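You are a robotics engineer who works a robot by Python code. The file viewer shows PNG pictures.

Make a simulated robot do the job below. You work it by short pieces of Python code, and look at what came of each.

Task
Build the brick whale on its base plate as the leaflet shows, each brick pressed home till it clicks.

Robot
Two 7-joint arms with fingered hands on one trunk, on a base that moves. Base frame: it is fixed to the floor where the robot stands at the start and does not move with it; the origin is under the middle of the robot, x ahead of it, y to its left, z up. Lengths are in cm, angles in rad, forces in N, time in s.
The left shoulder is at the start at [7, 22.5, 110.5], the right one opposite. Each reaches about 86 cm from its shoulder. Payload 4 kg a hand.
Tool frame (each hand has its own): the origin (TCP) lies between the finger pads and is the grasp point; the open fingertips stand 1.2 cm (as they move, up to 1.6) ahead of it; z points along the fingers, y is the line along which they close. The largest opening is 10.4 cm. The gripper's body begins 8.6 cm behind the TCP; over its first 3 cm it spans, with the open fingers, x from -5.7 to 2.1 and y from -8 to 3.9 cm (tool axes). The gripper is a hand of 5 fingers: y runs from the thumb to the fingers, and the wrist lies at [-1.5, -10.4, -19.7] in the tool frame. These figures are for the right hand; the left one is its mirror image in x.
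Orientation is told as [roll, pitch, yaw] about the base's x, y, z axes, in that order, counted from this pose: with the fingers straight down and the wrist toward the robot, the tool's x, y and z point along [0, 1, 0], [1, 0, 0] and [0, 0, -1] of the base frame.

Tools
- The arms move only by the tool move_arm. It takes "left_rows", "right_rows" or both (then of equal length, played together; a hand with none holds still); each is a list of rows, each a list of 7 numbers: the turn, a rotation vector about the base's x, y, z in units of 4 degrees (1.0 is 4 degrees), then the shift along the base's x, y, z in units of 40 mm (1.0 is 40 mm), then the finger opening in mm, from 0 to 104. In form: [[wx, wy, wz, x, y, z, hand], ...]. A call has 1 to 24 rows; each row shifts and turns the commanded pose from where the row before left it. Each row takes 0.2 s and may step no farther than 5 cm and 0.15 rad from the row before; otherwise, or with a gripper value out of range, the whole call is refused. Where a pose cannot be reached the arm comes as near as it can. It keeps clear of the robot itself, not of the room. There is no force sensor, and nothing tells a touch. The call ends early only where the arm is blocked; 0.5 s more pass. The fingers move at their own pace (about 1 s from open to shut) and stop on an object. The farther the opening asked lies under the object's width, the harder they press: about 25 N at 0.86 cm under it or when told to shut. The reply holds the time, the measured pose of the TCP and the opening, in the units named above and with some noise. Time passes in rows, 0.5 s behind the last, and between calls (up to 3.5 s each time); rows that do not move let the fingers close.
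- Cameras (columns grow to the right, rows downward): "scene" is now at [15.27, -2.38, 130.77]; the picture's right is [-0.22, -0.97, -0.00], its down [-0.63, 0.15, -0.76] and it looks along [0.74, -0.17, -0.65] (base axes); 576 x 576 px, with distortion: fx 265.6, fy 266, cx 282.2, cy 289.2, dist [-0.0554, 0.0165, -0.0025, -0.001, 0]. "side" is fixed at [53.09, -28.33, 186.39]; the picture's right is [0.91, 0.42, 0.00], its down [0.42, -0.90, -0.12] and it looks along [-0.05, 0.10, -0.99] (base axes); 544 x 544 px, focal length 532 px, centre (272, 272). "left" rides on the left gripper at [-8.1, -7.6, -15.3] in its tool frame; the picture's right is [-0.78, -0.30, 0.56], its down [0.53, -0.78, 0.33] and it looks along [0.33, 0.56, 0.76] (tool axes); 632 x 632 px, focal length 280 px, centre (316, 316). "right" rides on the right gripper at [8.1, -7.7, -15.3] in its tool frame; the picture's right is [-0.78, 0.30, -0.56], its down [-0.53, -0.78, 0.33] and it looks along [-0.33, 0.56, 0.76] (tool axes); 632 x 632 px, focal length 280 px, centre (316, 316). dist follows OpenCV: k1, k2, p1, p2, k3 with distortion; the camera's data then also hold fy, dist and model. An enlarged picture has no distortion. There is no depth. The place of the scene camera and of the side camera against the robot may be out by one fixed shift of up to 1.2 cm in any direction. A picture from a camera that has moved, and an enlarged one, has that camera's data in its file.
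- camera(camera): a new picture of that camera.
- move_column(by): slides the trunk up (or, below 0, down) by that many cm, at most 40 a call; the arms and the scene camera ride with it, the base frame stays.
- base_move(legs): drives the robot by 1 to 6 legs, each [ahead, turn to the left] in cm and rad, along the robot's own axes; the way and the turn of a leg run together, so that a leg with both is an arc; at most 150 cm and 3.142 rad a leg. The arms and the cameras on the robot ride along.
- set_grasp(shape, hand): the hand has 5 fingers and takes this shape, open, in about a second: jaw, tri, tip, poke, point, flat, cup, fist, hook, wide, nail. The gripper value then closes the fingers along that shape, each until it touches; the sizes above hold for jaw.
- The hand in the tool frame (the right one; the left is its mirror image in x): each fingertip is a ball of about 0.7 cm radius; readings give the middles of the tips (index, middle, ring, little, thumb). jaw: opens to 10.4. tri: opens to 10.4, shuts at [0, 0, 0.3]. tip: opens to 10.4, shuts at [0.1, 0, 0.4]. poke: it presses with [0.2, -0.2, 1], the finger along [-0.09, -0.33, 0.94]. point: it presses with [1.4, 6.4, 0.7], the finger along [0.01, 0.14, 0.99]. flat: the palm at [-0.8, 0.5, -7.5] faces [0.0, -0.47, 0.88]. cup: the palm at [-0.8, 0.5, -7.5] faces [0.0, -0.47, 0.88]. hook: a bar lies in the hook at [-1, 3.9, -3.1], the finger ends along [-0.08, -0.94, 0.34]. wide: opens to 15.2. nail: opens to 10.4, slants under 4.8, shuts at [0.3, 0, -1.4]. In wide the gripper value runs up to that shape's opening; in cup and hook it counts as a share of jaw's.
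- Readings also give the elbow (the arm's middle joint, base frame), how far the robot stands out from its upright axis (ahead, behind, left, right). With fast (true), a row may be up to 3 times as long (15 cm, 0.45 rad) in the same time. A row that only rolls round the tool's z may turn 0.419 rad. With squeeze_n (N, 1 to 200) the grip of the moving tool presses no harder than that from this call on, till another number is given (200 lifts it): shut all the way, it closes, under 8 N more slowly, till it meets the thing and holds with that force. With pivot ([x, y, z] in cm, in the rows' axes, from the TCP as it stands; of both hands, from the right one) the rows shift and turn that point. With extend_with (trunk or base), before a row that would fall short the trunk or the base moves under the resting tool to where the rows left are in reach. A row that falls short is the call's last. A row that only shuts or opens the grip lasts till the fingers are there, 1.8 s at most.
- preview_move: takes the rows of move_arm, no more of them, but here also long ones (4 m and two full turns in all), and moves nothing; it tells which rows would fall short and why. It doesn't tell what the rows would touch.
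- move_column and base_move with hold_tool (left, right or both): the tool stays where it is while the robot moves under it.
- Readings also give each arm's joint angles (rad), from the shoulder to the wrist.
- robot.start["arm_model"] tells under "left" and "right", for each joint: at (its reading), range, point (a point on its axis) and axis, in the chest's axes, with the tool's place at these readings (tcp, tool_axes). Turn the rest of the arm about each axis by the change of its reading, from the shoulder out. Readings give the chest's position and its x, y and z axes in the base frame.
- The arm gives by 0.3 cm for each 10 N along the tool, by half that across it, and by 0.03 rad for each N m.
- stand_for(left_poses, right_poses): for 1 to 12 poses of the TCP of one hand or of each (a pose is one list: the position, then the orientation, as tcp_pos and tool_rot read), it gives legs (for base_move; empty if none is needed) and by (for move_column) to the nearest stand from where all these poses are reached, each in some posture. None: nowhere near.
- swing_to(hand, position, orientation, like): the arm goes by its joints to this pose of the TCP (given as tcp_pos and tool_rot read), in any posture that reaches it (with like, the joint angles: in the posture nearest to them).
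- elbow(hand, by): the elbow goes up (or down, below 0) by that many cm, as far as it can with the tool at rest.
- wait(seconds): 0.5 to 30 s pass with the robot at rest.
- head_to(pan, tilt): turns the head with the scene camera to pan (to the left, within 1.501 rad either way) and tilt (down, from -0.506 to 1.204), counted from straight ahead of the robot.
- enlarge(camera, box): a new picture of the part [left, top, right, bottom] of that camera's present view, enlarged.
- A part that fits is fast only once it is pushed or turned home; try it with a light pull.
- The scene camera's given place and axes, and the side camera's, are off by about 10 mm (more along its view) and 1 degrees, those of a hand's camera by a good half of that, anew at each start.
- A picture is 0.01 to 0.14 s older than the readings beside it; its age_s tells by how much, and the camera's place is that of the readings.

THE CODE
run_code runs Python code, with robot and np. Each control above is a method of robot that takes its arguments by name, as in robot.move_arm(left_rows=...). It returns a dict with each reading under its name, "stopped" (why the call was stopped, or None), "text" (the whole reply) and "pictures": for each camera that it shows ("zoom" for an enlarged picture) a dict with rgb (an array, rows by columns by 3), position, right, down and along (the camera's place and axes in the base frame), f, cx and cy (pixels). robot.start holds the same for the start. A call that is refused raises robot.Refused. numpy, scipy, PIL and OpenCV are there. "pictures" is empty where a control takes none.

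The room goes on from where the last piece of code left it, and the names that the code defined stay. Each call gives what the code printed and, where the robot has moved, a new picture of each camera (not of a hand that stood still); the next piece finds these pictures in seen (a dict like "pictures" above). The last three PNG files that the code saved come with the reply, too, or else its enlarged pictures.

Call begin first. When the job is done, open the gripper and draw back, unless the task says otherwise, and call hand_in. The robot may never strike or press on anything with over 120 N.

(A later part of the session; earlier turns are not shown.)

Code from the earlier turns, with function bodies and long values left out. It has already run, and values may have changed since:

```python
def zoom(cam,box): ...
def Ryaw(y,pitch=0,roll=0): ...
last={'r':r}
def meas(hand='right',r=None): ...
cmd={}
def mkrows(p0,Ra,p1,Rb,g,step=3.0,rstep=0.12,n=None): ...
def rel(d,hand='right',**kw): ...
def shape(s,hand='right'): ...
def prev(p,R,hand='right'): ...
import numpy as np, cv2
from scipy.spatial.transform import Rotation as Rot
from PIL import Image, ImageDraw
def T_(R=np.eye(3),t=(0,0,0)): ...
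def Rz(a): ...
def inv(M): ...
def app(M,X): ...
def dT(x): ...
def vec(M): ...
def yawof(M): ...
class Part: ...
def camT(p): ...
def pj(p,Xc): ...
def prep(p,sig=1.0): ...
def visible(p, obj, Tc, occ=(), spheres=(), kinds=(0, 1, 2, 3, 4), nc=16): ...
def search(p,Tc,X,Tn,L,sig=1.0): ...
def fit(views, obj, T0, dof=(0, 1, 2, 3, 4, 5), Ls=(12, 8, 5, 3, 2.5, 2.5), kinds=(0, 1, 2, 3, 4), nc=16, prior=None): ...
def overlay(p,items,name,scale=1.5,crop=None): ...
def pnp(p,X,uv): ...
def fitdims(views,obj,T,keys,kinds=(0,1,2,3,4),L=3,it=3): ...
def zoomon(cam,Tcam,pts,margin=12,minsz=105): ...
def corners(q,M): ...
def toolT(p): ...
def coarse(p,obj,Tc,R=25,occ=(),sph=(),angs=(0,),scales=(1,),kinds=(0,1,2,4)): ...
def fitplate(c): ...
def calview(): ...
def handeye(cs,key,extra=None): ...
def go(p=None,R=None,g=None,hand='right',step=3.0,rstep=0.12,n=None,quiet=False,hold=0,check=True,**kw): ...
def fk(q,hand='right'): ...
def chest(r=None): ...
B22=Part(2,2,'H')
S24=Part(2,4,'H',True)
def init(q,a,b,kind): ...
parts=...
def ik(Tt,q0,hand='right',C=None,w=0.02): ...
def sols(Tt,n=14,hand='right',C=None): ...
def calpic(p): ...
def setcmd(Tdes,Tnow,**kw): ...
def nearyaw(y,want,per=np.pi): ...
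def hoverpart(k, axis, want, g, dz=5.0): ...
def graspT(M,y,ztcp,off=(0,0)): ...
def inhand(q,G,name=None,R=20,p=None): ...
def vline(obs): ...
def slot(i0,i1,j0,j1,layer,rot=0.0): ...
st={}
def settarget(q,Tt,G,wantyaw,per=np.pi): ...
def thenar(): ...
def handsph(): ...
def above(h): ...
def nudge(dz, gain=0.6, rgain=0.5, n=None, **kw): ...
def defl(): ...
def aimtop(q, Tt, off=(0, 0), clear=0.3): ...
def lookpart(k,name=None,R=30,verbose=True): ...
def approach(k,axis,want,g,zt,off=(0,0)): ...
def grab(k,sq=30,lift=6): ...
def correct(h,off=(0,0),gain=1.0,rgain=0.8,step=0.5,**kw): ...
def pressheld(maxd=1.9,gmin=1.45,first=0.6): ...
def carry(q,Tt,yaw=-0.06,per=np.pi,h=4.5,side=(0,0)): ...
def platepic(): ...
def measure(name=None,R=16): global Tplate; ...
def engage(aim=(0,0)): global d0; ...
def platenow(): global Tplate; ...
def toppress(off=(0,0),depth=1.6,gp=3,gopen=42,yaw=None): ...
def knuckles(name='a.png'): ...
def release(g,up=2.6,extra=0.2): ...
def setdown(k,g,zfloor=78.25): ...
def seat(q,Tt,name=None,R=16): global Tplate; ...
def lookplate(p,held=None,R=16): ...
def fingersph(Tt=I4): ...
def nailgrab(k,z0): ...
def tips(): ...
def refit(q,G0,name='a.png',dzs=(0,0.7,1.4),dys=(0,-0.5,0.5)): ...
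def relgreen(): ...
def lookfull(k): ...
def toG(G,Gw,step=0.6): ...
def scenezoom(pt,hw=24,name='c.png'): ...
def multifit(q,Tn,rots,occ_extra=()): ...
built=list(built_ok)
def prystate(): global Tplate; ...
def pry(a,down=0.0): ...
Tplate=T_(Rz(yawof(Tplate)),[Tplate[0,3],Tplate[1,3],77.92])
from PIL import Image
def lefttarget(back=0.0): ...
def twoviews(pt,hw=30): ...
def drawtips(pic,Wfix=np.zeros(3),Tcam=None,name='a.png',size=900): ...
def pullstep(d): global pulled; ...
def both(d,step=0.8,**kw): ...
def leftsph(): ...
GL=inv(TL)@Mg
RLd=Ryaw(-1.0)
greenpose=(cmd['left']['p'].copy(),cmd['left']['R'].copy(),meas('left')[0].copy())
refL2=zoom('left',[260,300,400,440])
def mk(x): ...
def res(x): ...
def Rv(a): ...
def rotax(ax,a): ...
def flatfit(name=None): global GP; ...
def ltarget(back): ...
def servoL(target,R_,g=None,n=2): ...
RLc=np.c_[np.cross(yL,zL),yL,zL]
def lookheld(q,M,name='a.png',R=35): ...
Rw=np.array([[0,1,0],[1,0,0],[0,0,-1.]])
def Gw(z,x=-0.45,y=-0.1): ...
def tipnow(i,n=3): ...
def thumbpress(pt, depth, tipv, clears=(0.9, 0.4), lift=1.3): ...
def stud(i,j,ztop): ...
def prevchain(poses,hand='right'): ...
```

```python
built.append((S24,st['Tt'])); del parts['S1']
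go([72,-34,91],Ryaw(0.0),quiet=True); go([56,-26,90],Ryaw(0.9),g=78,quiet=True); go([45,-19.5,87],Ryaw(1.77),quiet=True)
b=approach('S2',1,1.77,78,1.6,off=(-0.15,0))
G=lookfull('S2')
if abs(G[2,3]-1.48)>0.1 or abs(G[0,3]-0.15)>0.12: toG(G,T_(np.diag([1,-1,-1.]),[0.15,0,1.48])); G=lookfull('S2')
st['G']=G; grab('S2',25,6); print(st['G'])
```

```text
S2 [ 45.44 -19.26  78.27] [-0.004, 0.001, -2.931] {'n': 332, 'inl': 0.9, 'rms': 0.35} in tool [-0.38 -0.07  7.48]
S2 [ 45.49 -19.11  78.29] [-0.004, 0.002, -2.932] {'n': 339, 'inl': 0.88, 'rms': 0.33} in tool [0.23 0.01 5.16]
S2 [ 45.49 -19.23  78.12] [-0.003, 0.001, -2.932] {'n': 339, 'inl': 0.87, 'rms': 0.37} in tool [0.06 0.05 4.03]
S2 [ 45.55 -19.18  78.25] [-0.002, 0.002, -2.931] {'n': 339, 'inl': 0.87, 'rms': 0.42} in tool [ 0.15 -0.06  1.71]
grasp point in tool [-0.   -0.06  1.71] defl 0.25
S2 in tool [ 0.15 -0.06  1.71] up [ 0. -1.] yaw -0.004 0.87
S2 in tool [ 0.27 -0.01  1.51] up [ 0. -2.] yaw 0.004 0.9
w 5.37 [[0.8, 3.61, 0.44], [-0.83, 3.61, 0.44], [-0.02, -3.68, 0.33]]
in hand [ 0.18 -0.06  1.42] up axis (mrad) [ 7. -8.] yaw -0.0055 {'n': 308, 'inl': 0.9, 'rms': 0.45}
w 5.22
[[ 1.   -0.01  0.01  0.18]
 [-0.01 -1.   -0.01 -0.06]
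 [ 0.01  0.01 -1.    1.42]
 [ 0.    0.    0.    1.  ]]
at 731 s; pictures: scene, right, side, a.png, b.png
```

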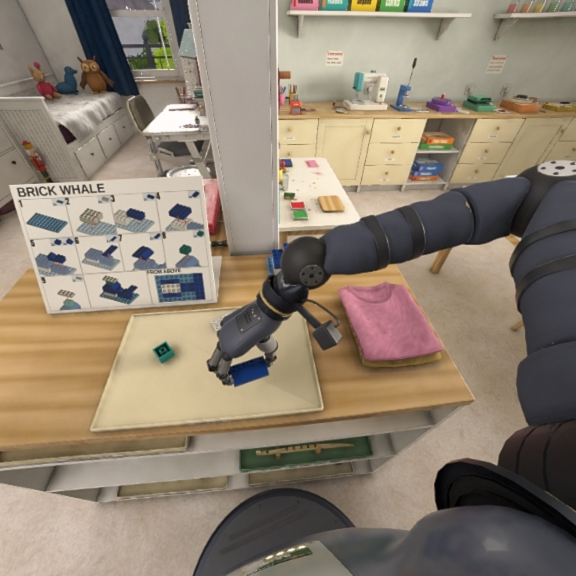

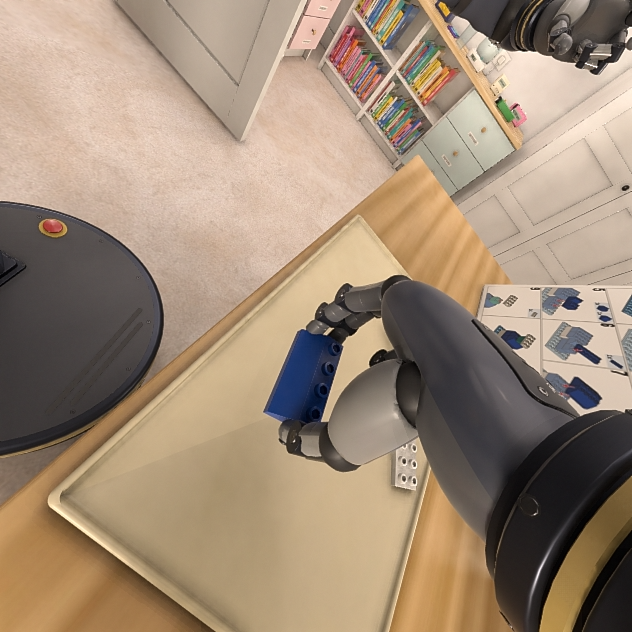

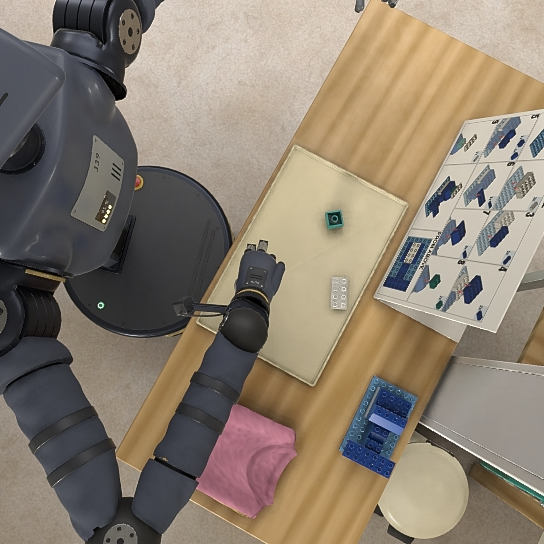

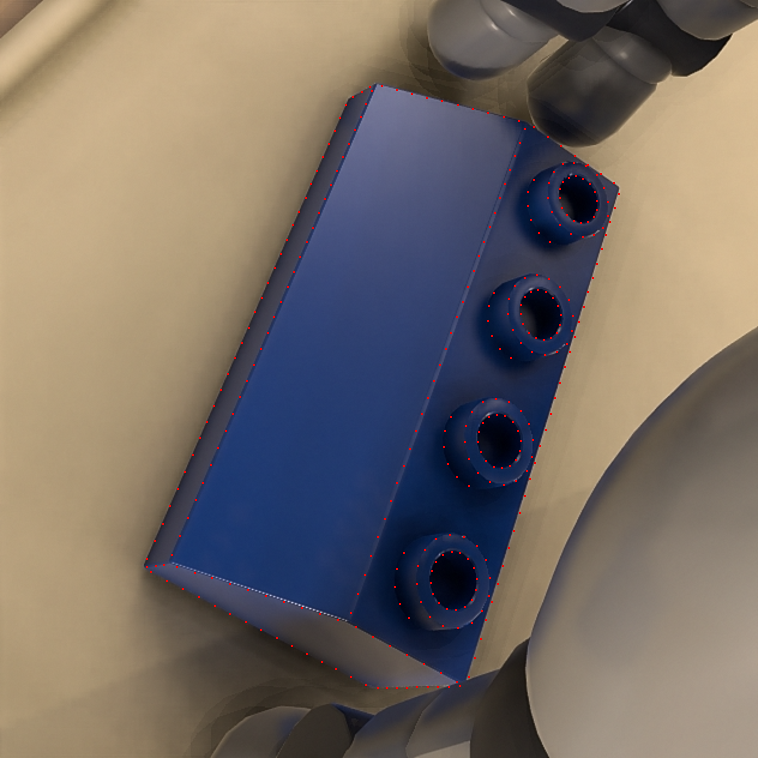

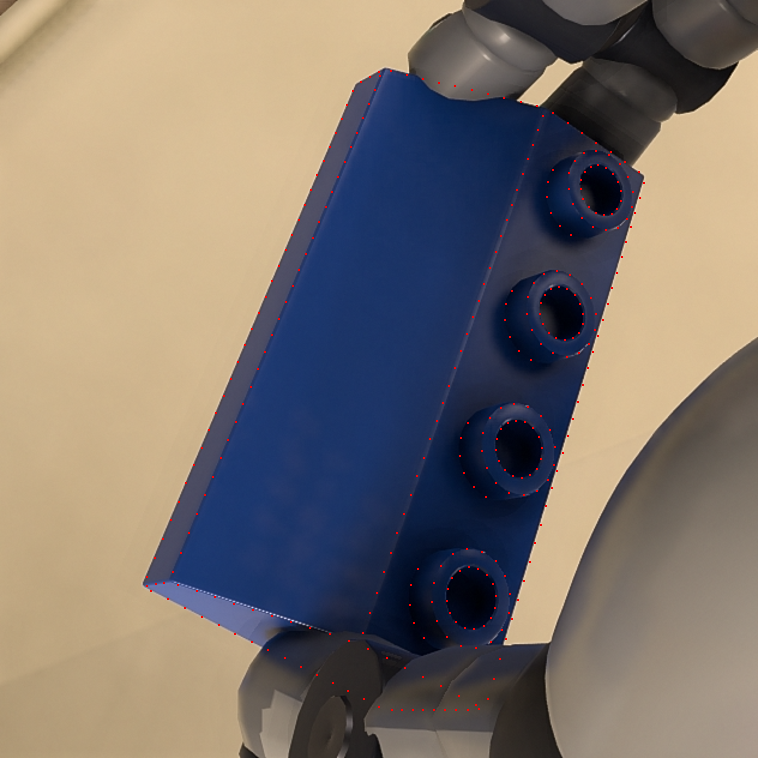

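```python
go([52,-24,90],Ryaw(0.8),quiet=True)
carry(S24,slot(1,2,1,4,2,np.pi),yaw=-0.03,per=2*np.pi,h=4.0,side=(-0.5,0))
correct(2.7,(-0.35,0),step=0.8); E=measure()
correct(1.5,(-0.3,0),step=0.6); E=measure()
correct(0.68,(-0.2,0)); E=measure('a.png'); tips(); knuckles('b.png'); print(defl())
```

```text
in hand [ 0.19 -0.07  1.42] up axis (mrad) [ 6. -7.] yaw -0.0056 {'n': 308, 'inl': 0.8, 'rms': 0.4}
tool yaw -0.03
off [-0.179, 0.023, 3.789] rot [ 2.  9. -8.] | G [ 0.22 -0.05  1.46] | plate [ 79.82 -34.9   77.95] -1.596 | 0.81 0.81 308
off [-0.35, -0.015, 2.734] rot [-10.   1.  -1.] | G [ 0.23 -0.08  1.41] | plate [ 80.06 -34.69  77.85] -1.596 | 0.82 0.8 307
off [-0.376, -0.007, 1.629] rot [ 0.  0. -1.] | G [ 0.24 -0.09  1.41] | plate [ 79.86 -34.7   77.88] -1.595 | 0.84 0.85 305
off [-0.213, -0.066, 0.689] rot [-1. -0. -1.] | G [ 0.23 -0.09  1.41] | plate [ 79.95 -34.91  77.85] -1.597 | 0.85 0.84 305
w 5.22 [[0.91, 3.67, 0.43], [-0.84, 3.61, 0.38], [-0.02, -3.68, 0.33]]
0.22928883670660127
at 740 s; pictures: scene, right, side, a.png, b.png
```

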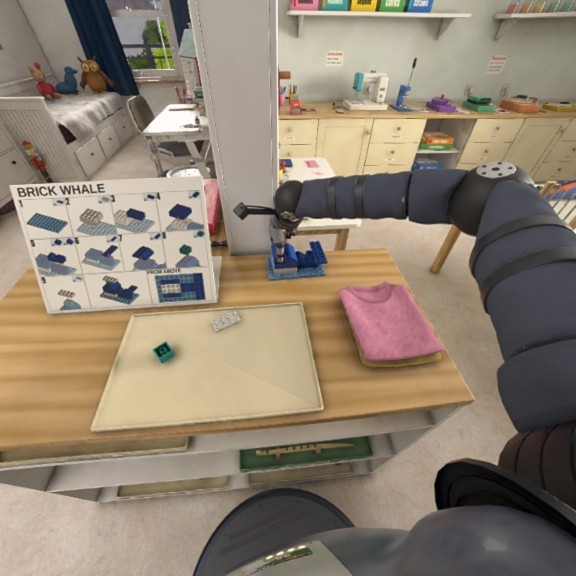

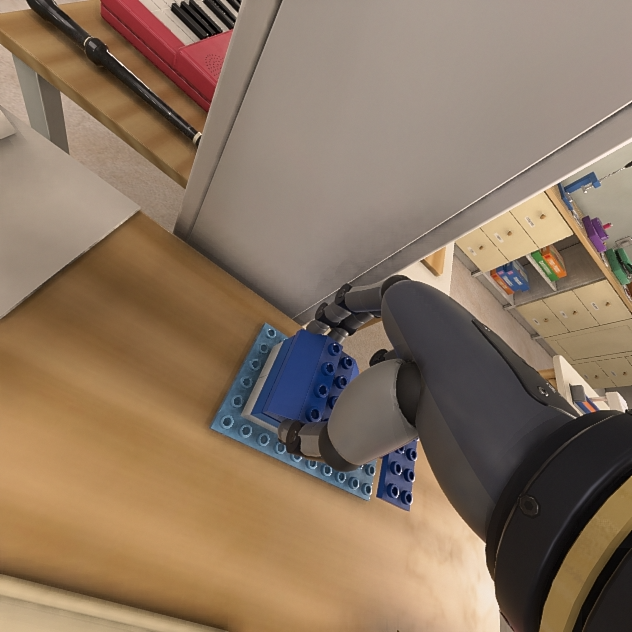

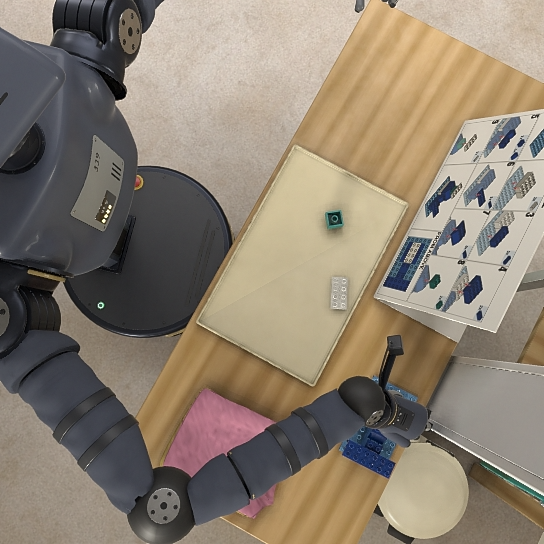

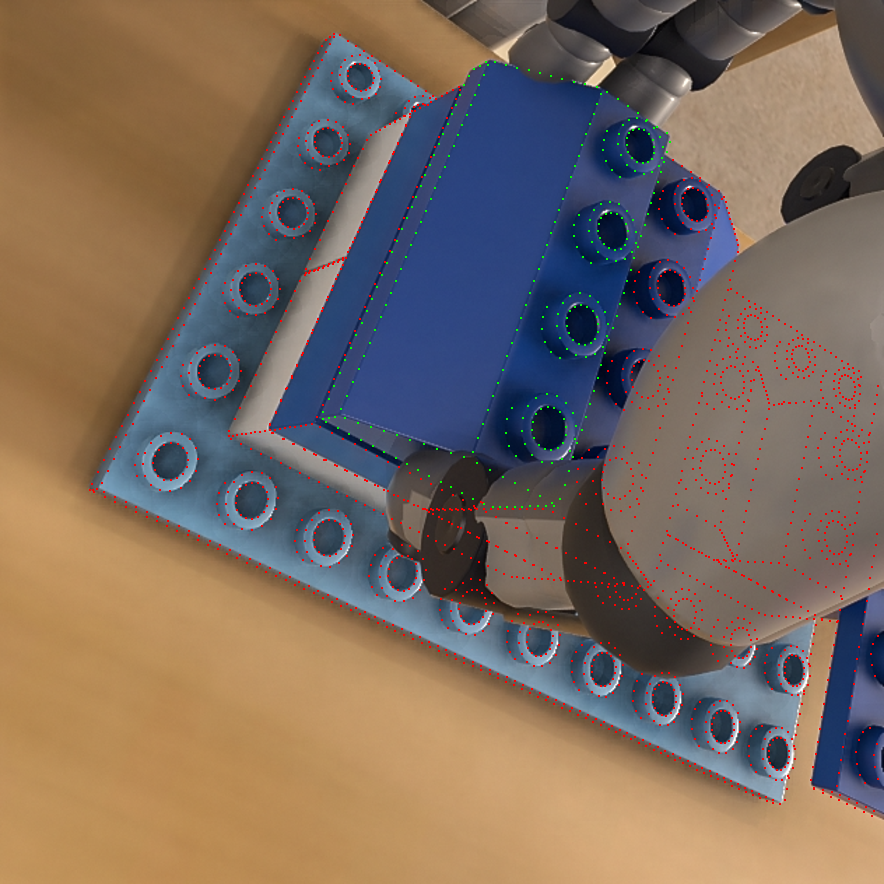

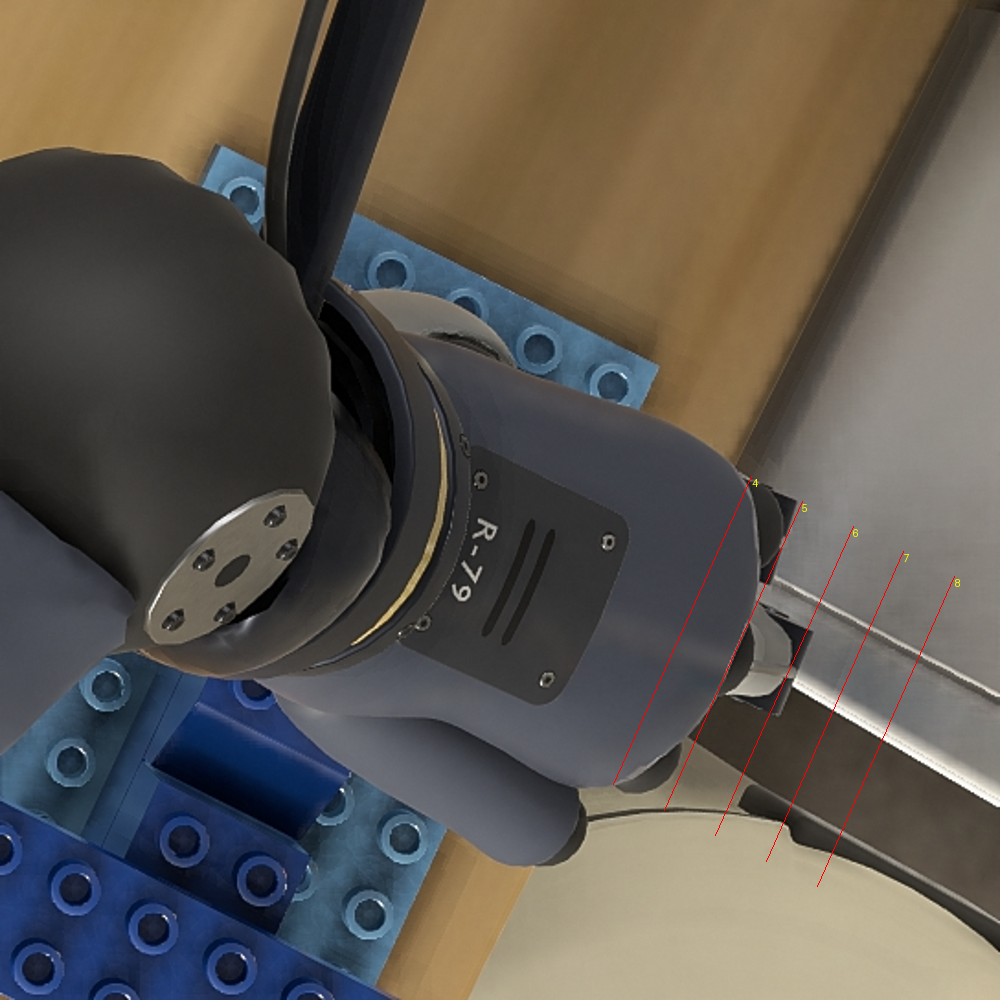

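```python
correct(0.62,(-0.04,0)); E=measure()
E=engage((-0.02,0))
pressheld(maxd=1.9,gmin=0.95,first=0.6); tips()
```

```text
off [-0.123, 0.066, 0.592] rot [-1. -1. -1.] | G [ 0.23 -0.09  1.41] | plate [ 79.94 -34.74  77.85] -1.596 | 0.85 0.86 305
off [-0.058, 0.004, 0.508] rot [-1. -0. -1.] | G [ 0.24 -0.09  1.41] | plate [ 79.85 -34.77  77.92] -1.598 | 0.84 0.86 305
off [0.026, 0.017, 0.313] rot [0. 5. 1.] | G [ 0.19 -0.08  1.39] | plate [ 79.84 -34.9   77.94] -1.587 | 0.85 0.85 299
off [0.025, 0.021, 0.27] rot [4. 5. 3.] | G [ 0.16 -0.13  1.34] | plate [ 79.81 -35.07  77.85] -1.588 | 0.86 0.86 294
   defl 0.64
off [0.025, 0.024, 0.264] rot [4. 5. 3.] | G [ 0.17 -0.13  1.32] | plate [ 79.81 -35.05  77.83] -1.589 | 0.85 0.86 294
   defl 0.87
off [0.024, 0.022, 0.247] rot [6. 4. 2.] | G [ 0.16 -0.16  1.28] | plate [ 79.67 -34.94  78.  ] -1.588 | 0.85 0.86 292
   defl 0.9
off [0.023, 0.023, 0.233] rot [7. 7. 2.] | G [ 0.16 -0.18  1.26] | plate [ 79.68 -34.96  78.  ] -1.587 | 0.84 0.86 294
   defl 1.1
off [0.025, 0.03, -0.066] rot [ 6. -7.  2.] | G [ 0.14 -0.2   1.26] | plate [ 79.83 -35.06  77.9 ] -1.587 | 0.85 0.85 255
   defl 1.24
w 5.18 [[0.84, 3.44, 0.43], [-0.87, 3.51, 0.36], [-0.14, -3.83, 0.28]]
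at 746 s; pictures: scene, right, side, a.png
```

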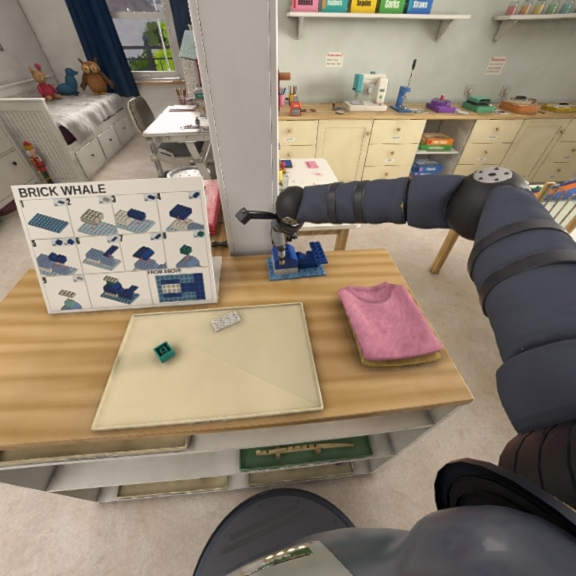

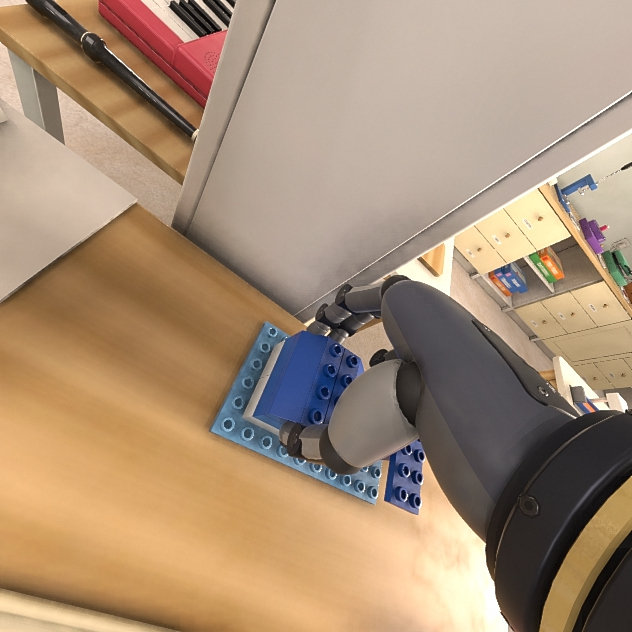

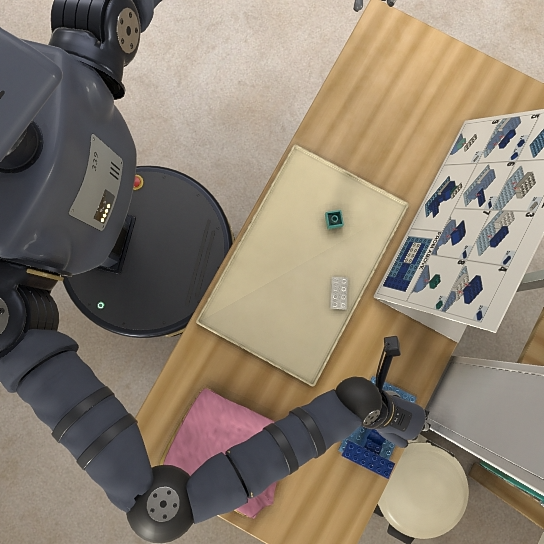

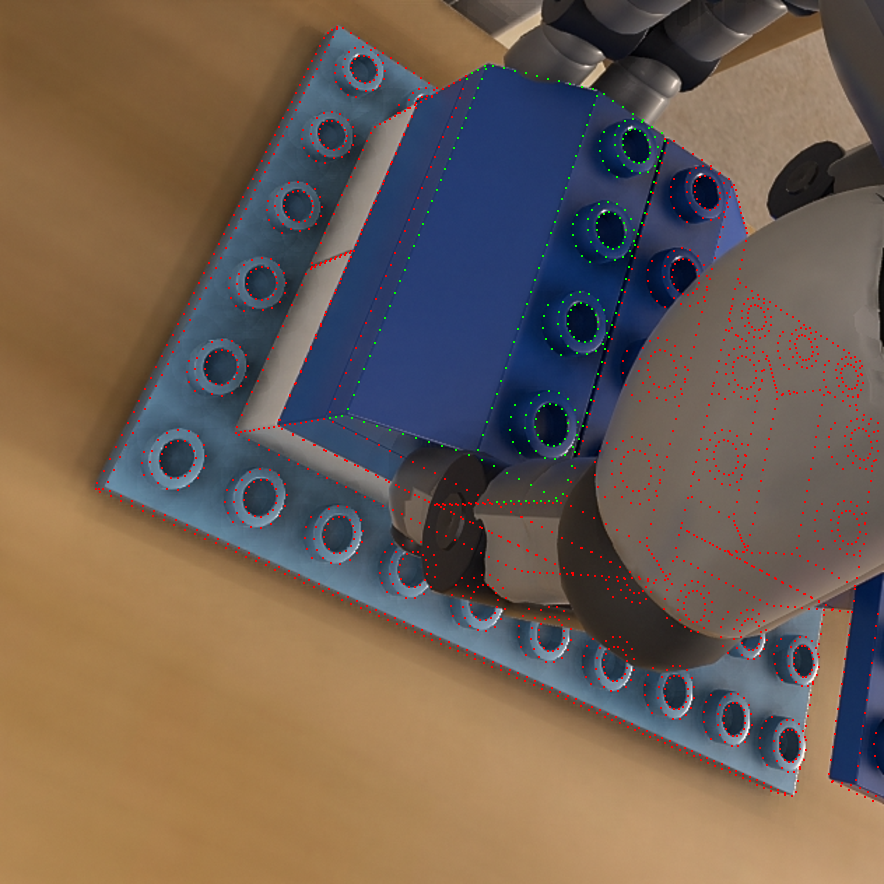

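```python
release(73,up=3.2,extra=0.4)
toppress(off=(0.8,0),depth=1.8,gp=3,gopen=42); rel([-2,0,1],quiet=True)
seat(S24,st['Tt'],'a.png'); sz=scenezoom(app(Tplate,[-3.2,0,4.5]),20,'b.png')
```

```text
SEAT free [0.021, 0.016, -0.041] [ 1. -6.  0.] | on studs: gap -0.01 tilt [-1. -4.] | plate [ 79.58 -34.94  78.04] -1.583 | 0.81 0.94 0.89 291
pressed at [ 0.64 -0.06  3.26] defl 1.51
SEAT free [0.012, 0.003, -0.025] [  0. -13.  -0.] | on studs: gap -0.012 tilt [ 1. -9.] | plate [ 80.4  -34.8   77.91] -1.625 | 0.82 0.94 0.96 294
SEAT free [0.013, -0.01, -0.001] [ -2. -13.  -1.] | on studs: gap -0.002 tilt [ 2. -5.] | plate [ 80.41 -34.95  77.97] -1.627 | 0.85 0.89 0.88 276
at 761 s; pictures: scene, right, side, a.png, b.png
```

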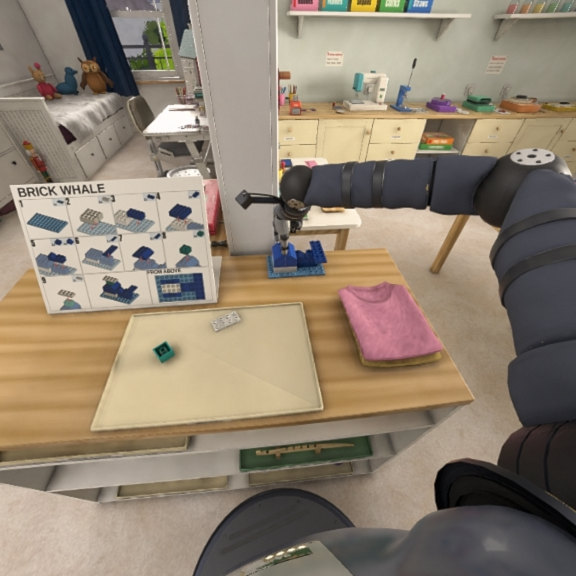

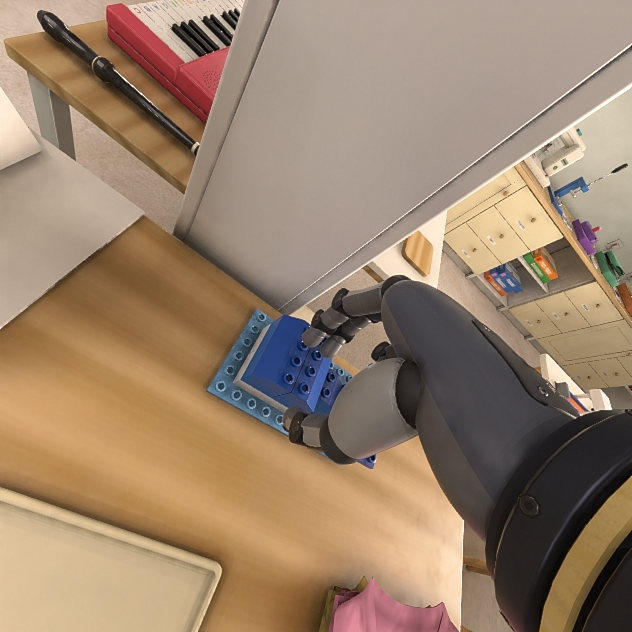

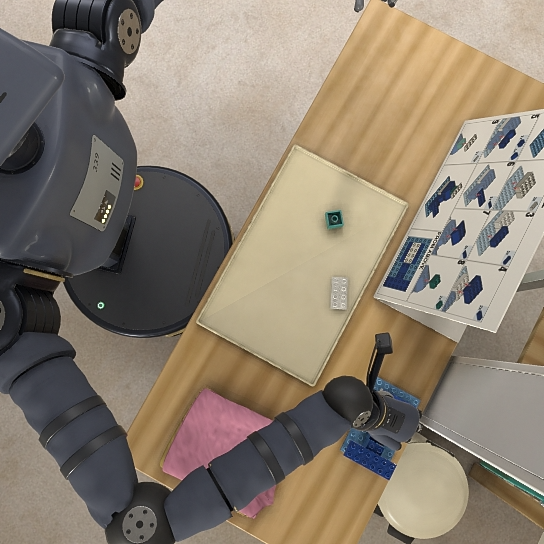

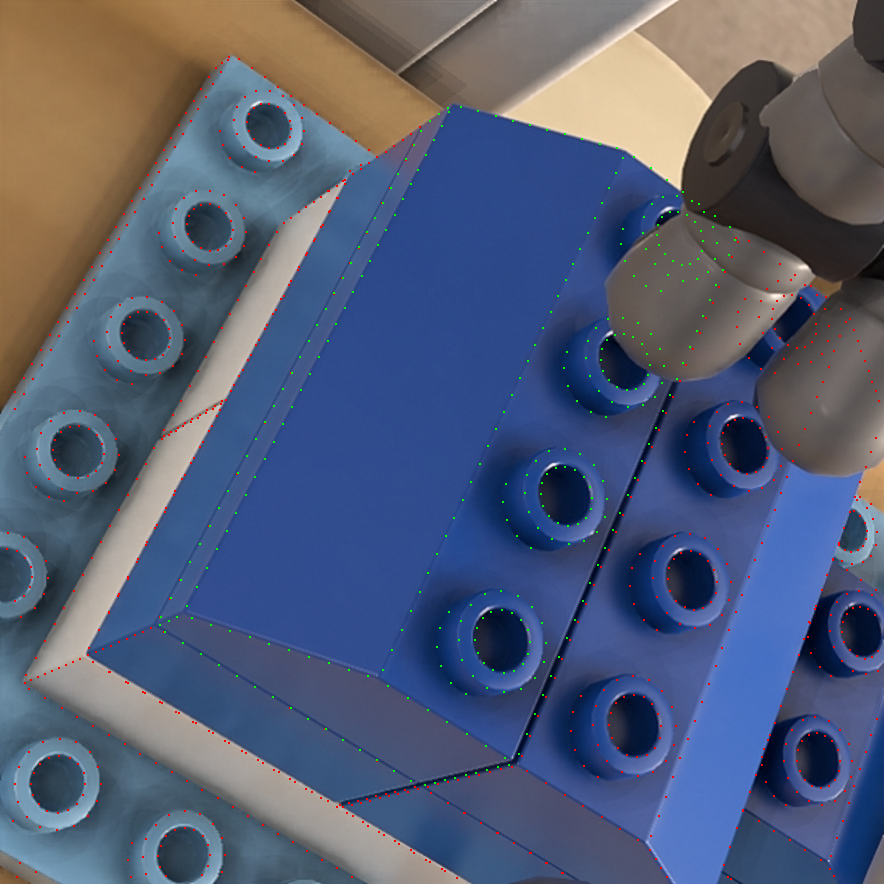

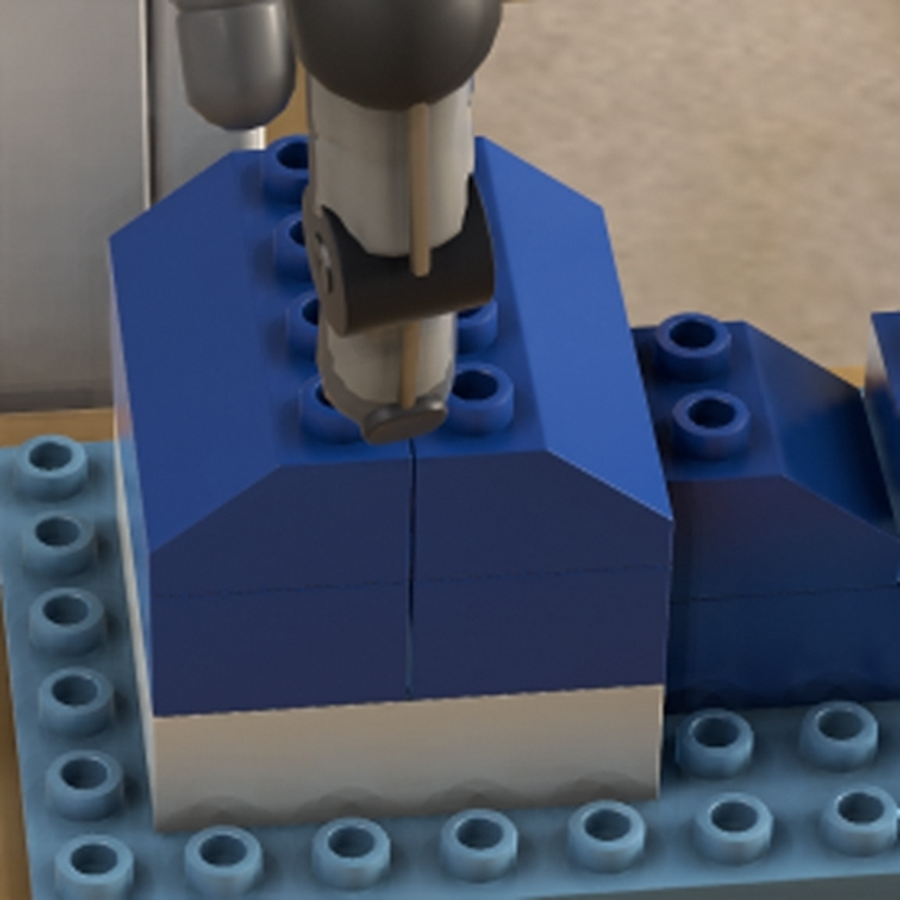

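```python
built.append((S24,st['Tt'])); del parts['S2']
go([70,-33,92],Ryaw(0.0),quiet=True); go([58,-27,95],Ryaw(0.19),g=46,quiet=True)
r=go([51,10,100],cmd['left']['R'],hand='left')
r=go([54.5,1.5,92],RLd,g=52,hand='left',rstep=0.1); print(r['left_elbow'],r['left_joint angles'])
gp=greenpose[2]; print(gp)
go([gp[0],gp[1],85],RLd,hand='left',step=2); servoL(np.array([gp[0],gp[1],83.0]),RLd); print(meas('left')[0])
def lcorn(p,M):
    W=inv(camT(p)); return pj(p,app(W@M,[[1.58,1.58,0],[1.58,-1.58,0],[-1.58,-1.58,0],[-1.58,1.58,0]]))
Mg=T_(greenpose[1],gp+[0,0,0.45])@GL
pl_=zoom('left',[260,300,400,440])
im=np.hstack([refL2['rgb'],pl_['rgb']]); im=Image.fromarray(im); d=ImageDraw.Draw(im)
for k,p in enumerate((refL2,pl_)):
    uv=lcorn(p,Mg)+[632*k,0]; d.line([tuple(x) for x in np.vstack([uv,uv[:1]])],fill='red'); print(uv-[632*k,0])
im.save('a.png')
```

```text
left cmd [ 51.  10. 100.] err [ 0.23 -0.2  -0.03] rerr [ 3.  0. -7.] w 4.89
left cmd [54.5  1.5 92. ] err [ 0.26 -0.04  0.08] rerr [ 6. -2.  1.] w 5.1
[27.88, 29.77, 101.29] [1.143, 0.822, -0.955, 1.906, -1.621, 1.307, 2.916]
[55.77 -1.45 79.89]
left cmd [55.77 -1.45 85.  ] err [ 0.51 -0.35 -0.07] rerr [ 3. -1.  1.] w 5.1
[55.85 -1.44 83.01]
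[[167.39 477.35]
 [356.96 377.77]
 [281.88 172.04]
 [113.1  274.1 ]]
[[288.91 484.73]
 [460.45 399.18]
 [386.3  215.51]
 [231.75 303.5 ]]
at 773 s; pictures: scene, right, left, side, a.png
```

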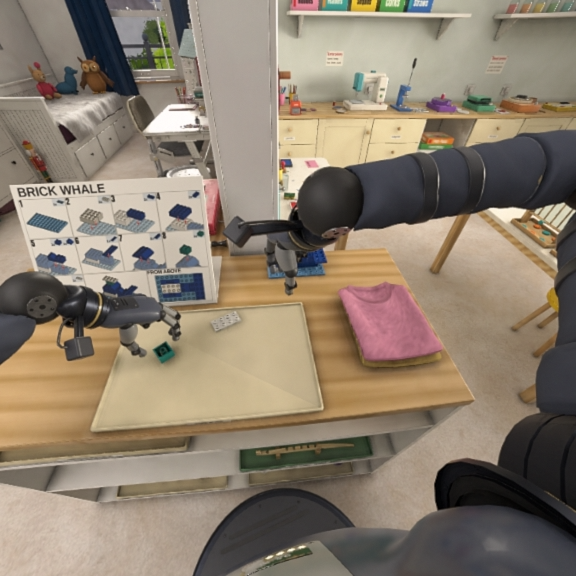

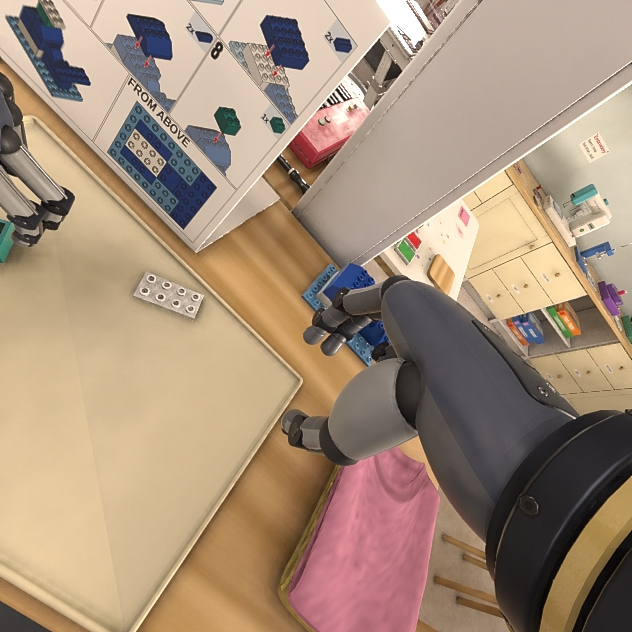

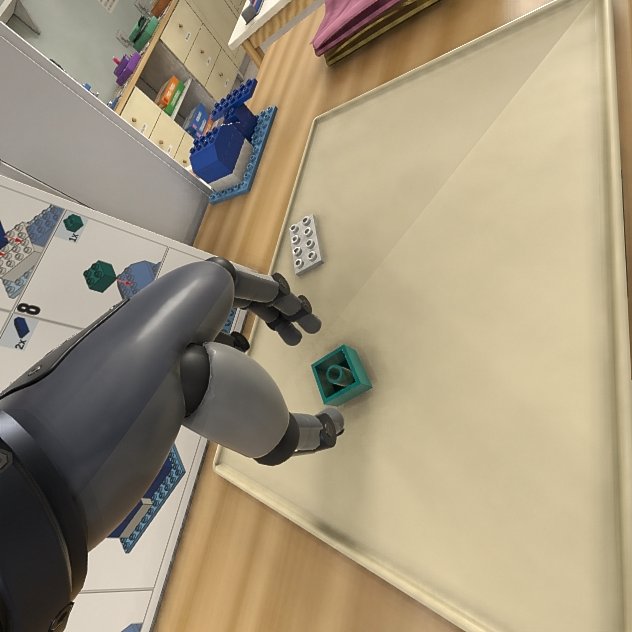

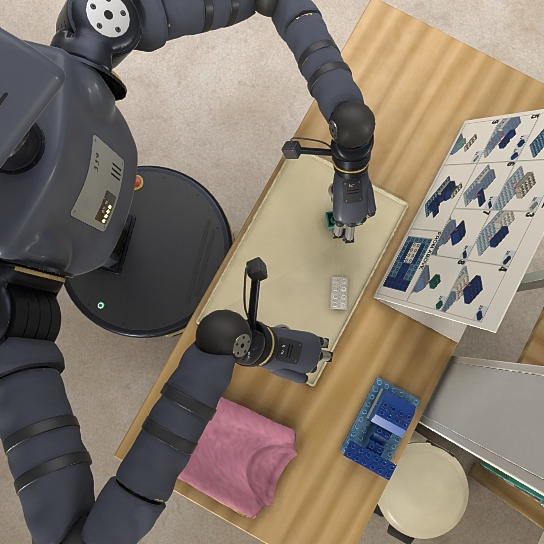

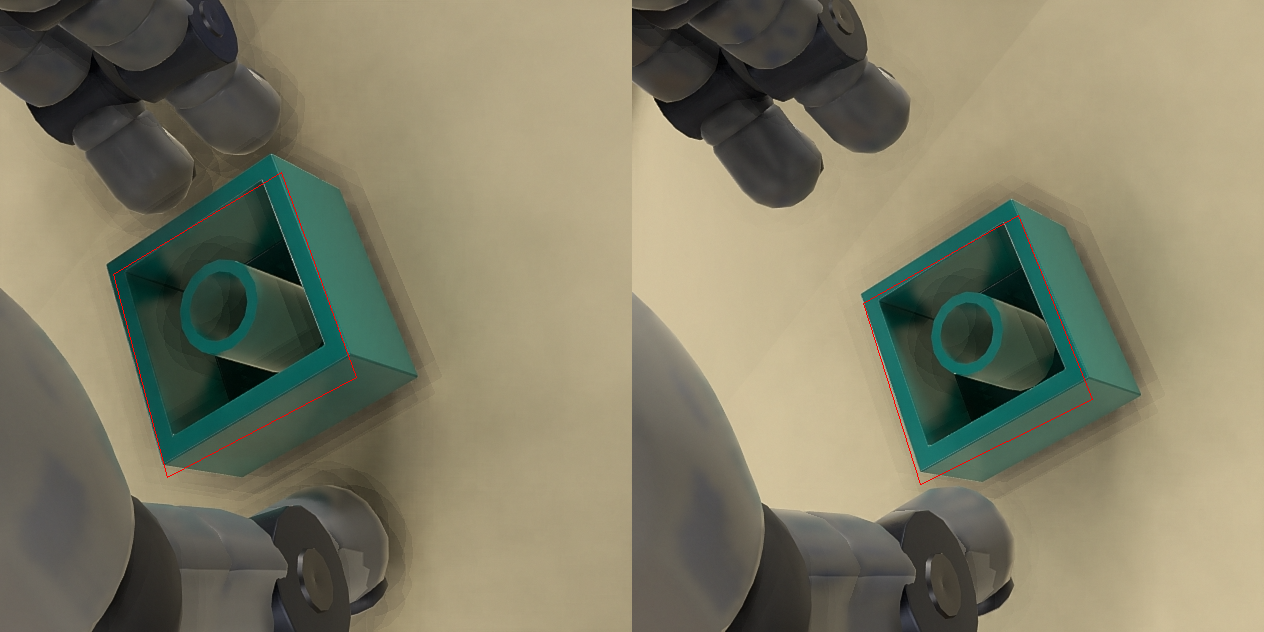

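```python
servoL(np.array([gp[0],gp[1],80.5]),RLd); print(meas('left')[0])
r=go(g=0,hand='left',squeeze_n=20,hold=4); print(r['left_fingertips'])
rel([0,0,2],hand='left',step=0.8,quiet=True); rel([-1,0,12],hand='left',step=2,quiet=True)
r=go([55,-7,98],RLc,hand='left',rstep=0.1); print(r['left_elbow'],r['left_joint angles'],r['left_width'])
GL=T_(np.eye(3),[0,-0.1,-0.35])
Mp=T_(*meas('left')[::-1])@GL; RRc=np.c_[np.cross(Mp[:3,0],-Mp[:3,2]),Mp[:3,0],-Mp[:3,2]]; prc=app(Mp,[0,0,1.8])
Ra=cmd['right']['R'].copy(); pa=cmd['right']['p'].copy(); w_=Rot.from_matrix(RRc@Ra.T).as_rotvec(); pb=prc-8*RRc[:,2]
for f in (0.33,0.66,1.0):
    r=go(pa*(1-f)+f*pb+[0,0,2*np.sin(np.pi*f)],Rot.from_rotvec(f*w_).as_matrix()@Ra,rstep=0.1,quiet=True); print(r['right_elbow'],r['right_joint angles'])
Mp,G=lookheld(B22,Mp,R=45); print(inv(T_(*meas('left')[::-1]))@Mp)
```

```text
[55.7  -1.31 80.41]
left cmd [55.4  -1.26 80.4 ] err [ 0.3  -0.05  0.02] rerr [ 3. -1.  1.] w 2.24
[[-1.03, 1.7, 0.37], [0.87, 1.94, 0.39], [2.52, -0.6, -6.4], [3.58, -0.72, -7.01], [-0.01, -2.27, 0.28]]
left cmd [55. -7. 98.] err [ 0.24 -0.15  0.13] rerr [-1. -1. -3.] w 2.23
[17.81, 21.13, 83.15] [0.304, 0.545, -0.368, 1.911, -0.904, 0.614, 2.484] 2.23
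[41.75, -65.1, 115.19] [1.878, 1.049, -1.749, 2.166, 1.435, -0.99, 1.548]
[40.14, -67.17, 111.11] [1.688, 1.141, -1.74, 2.136, 1.635, -0.539, 1.669]
[40.37, -66.23, 104.33] [1.183, 1.094, -1.562, 2.115, 1.803, -0.017, 1.672]
in tool [-0.22 -0.07  9.91] up [-7. 15.] yaw 1.508 {'n': 248, 'inl': 0.95, 'rms': 0.43}
[[ 1.   -0.06  0.02 -0.19]
 [ 0.06  1.   -0.01 -0.25]
 [-0.02  0.01  1.   -0.41]
 [ 0.    0.    0.    1.  ]]
at 789 s; pictures: scene, right, left, side, a.png
```

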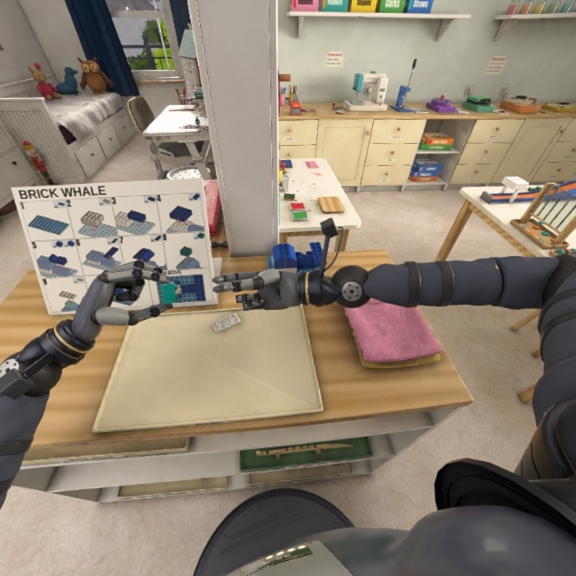

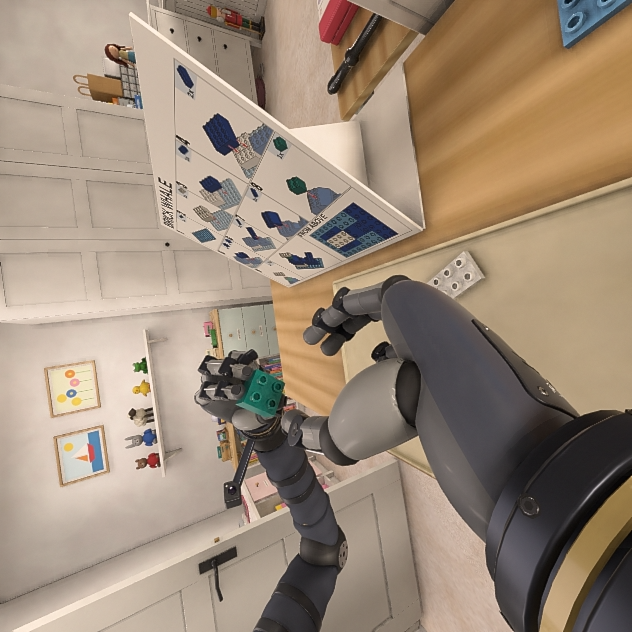

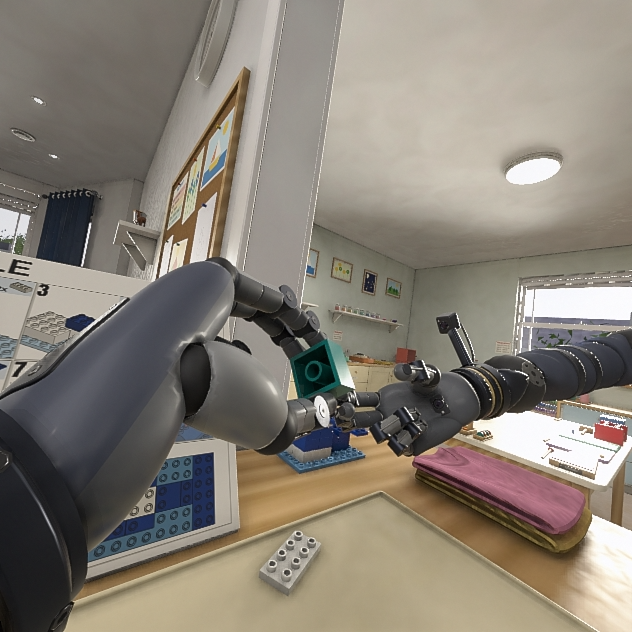

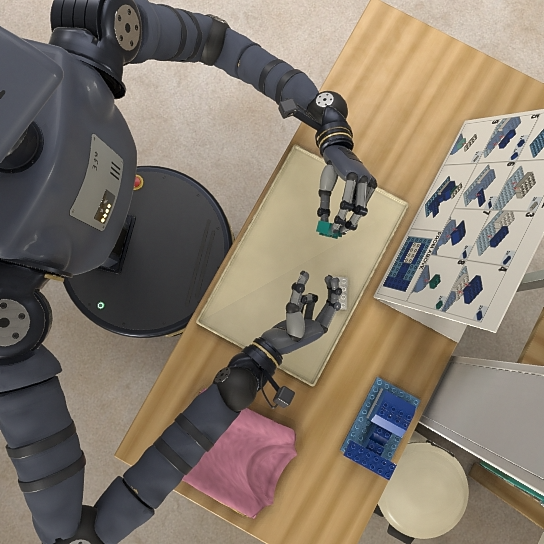

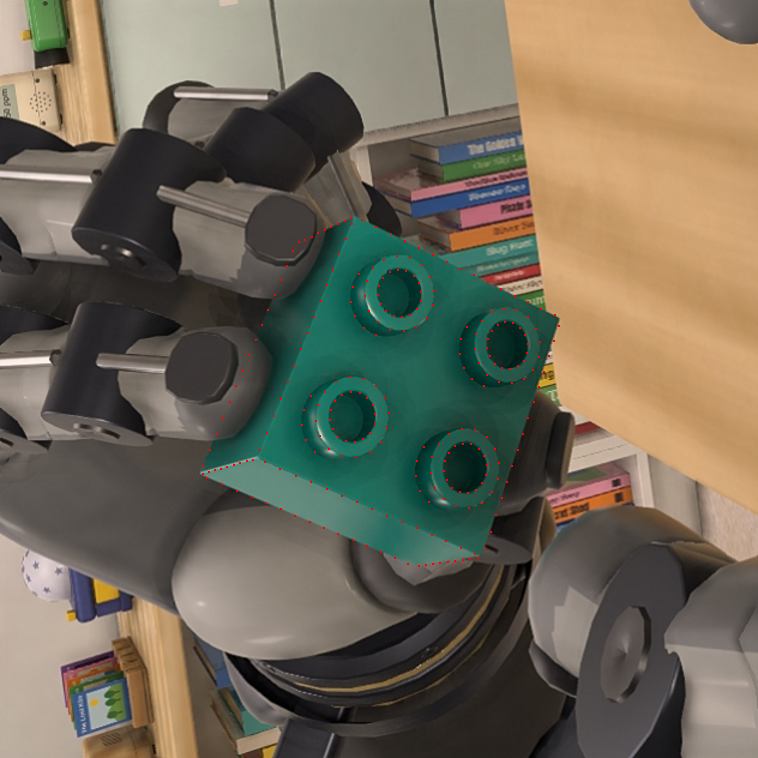

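```python
def Gg(z): return T_(Rw,[0.0,-0.05,z])
toG(G,Gg(4.5),step=1.2); Mp,G=lookheld(B22,Mp,None)
toG(G,Gg(3.2)); Mp,G=lookheld(B22,Mp,None)
toG(G,Gg(1.92),step=0.4); Mp,G=lookheld(B22,Mp,None)
if np.abs(G[:3,3]-Gg(1.92)[:3,3]).max()>0.14: toG(G,Gg(1.92)); Mp,G=lookheld(B22,Mp,None)
go(g=0,squeeze_n=25,hold=4,quiet=True); tips()
Mp,G=lookheld(B22,Mp)
assert 1.6<G[2,3]<2.15 and 1.8<last['r']['right_width']<3.3
for g in (28,36,52): go(g=g,hand='left',n=2,quiet=True)
rel(-4*cmd['left']['R'][:,2],hand='left',step=1.0,quiet=True)
st['G']=inhand(B22,G,'b.png'); st['q']=B22; tips()
```

```text
in tool [ 0.04 -0.06  4.47] up [ 2. -1.] yaw 1.578 {'n': 233, 'inl': 0.91, 'rms': 0.44}
in tool [ 0.01 -0.16  3.23] up [  2. -16.] yaw 1.579 {'n': 239, 'inl': 0.9, 'rms': 0.45}
in tool [-0.05 -0.13  2.  ] up [-7. -3.] yaw 1.578 {'n': 246, 'inl': 0.91, 'rms': 0.43}
w 2.18 [[0.89, 1.95, 0.33], [-0.82, 1.95, 0.42], [-0.03, -2.12, 0.25]]
in tool [-0.04 -0.1   1.9 ] up [-2.  0.] yaw 1.581 {'n': 196, 'inl': 0.91, 'rms': 0.46}
in hand [-0.07 -0.11  1.89] up axis (mrad) [19.  2.] yaw 1.5783 {'n': 215, 'inl': 0.89, 'rms': 0.47}
w 2.19 [[0.89, 1.95, 0.33], [-0.82, 1.95, 0.42], [-0.03, -2.12, 0.25]]
at 799 s; pictures: scene, right, left, side, a.png, b.png
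```

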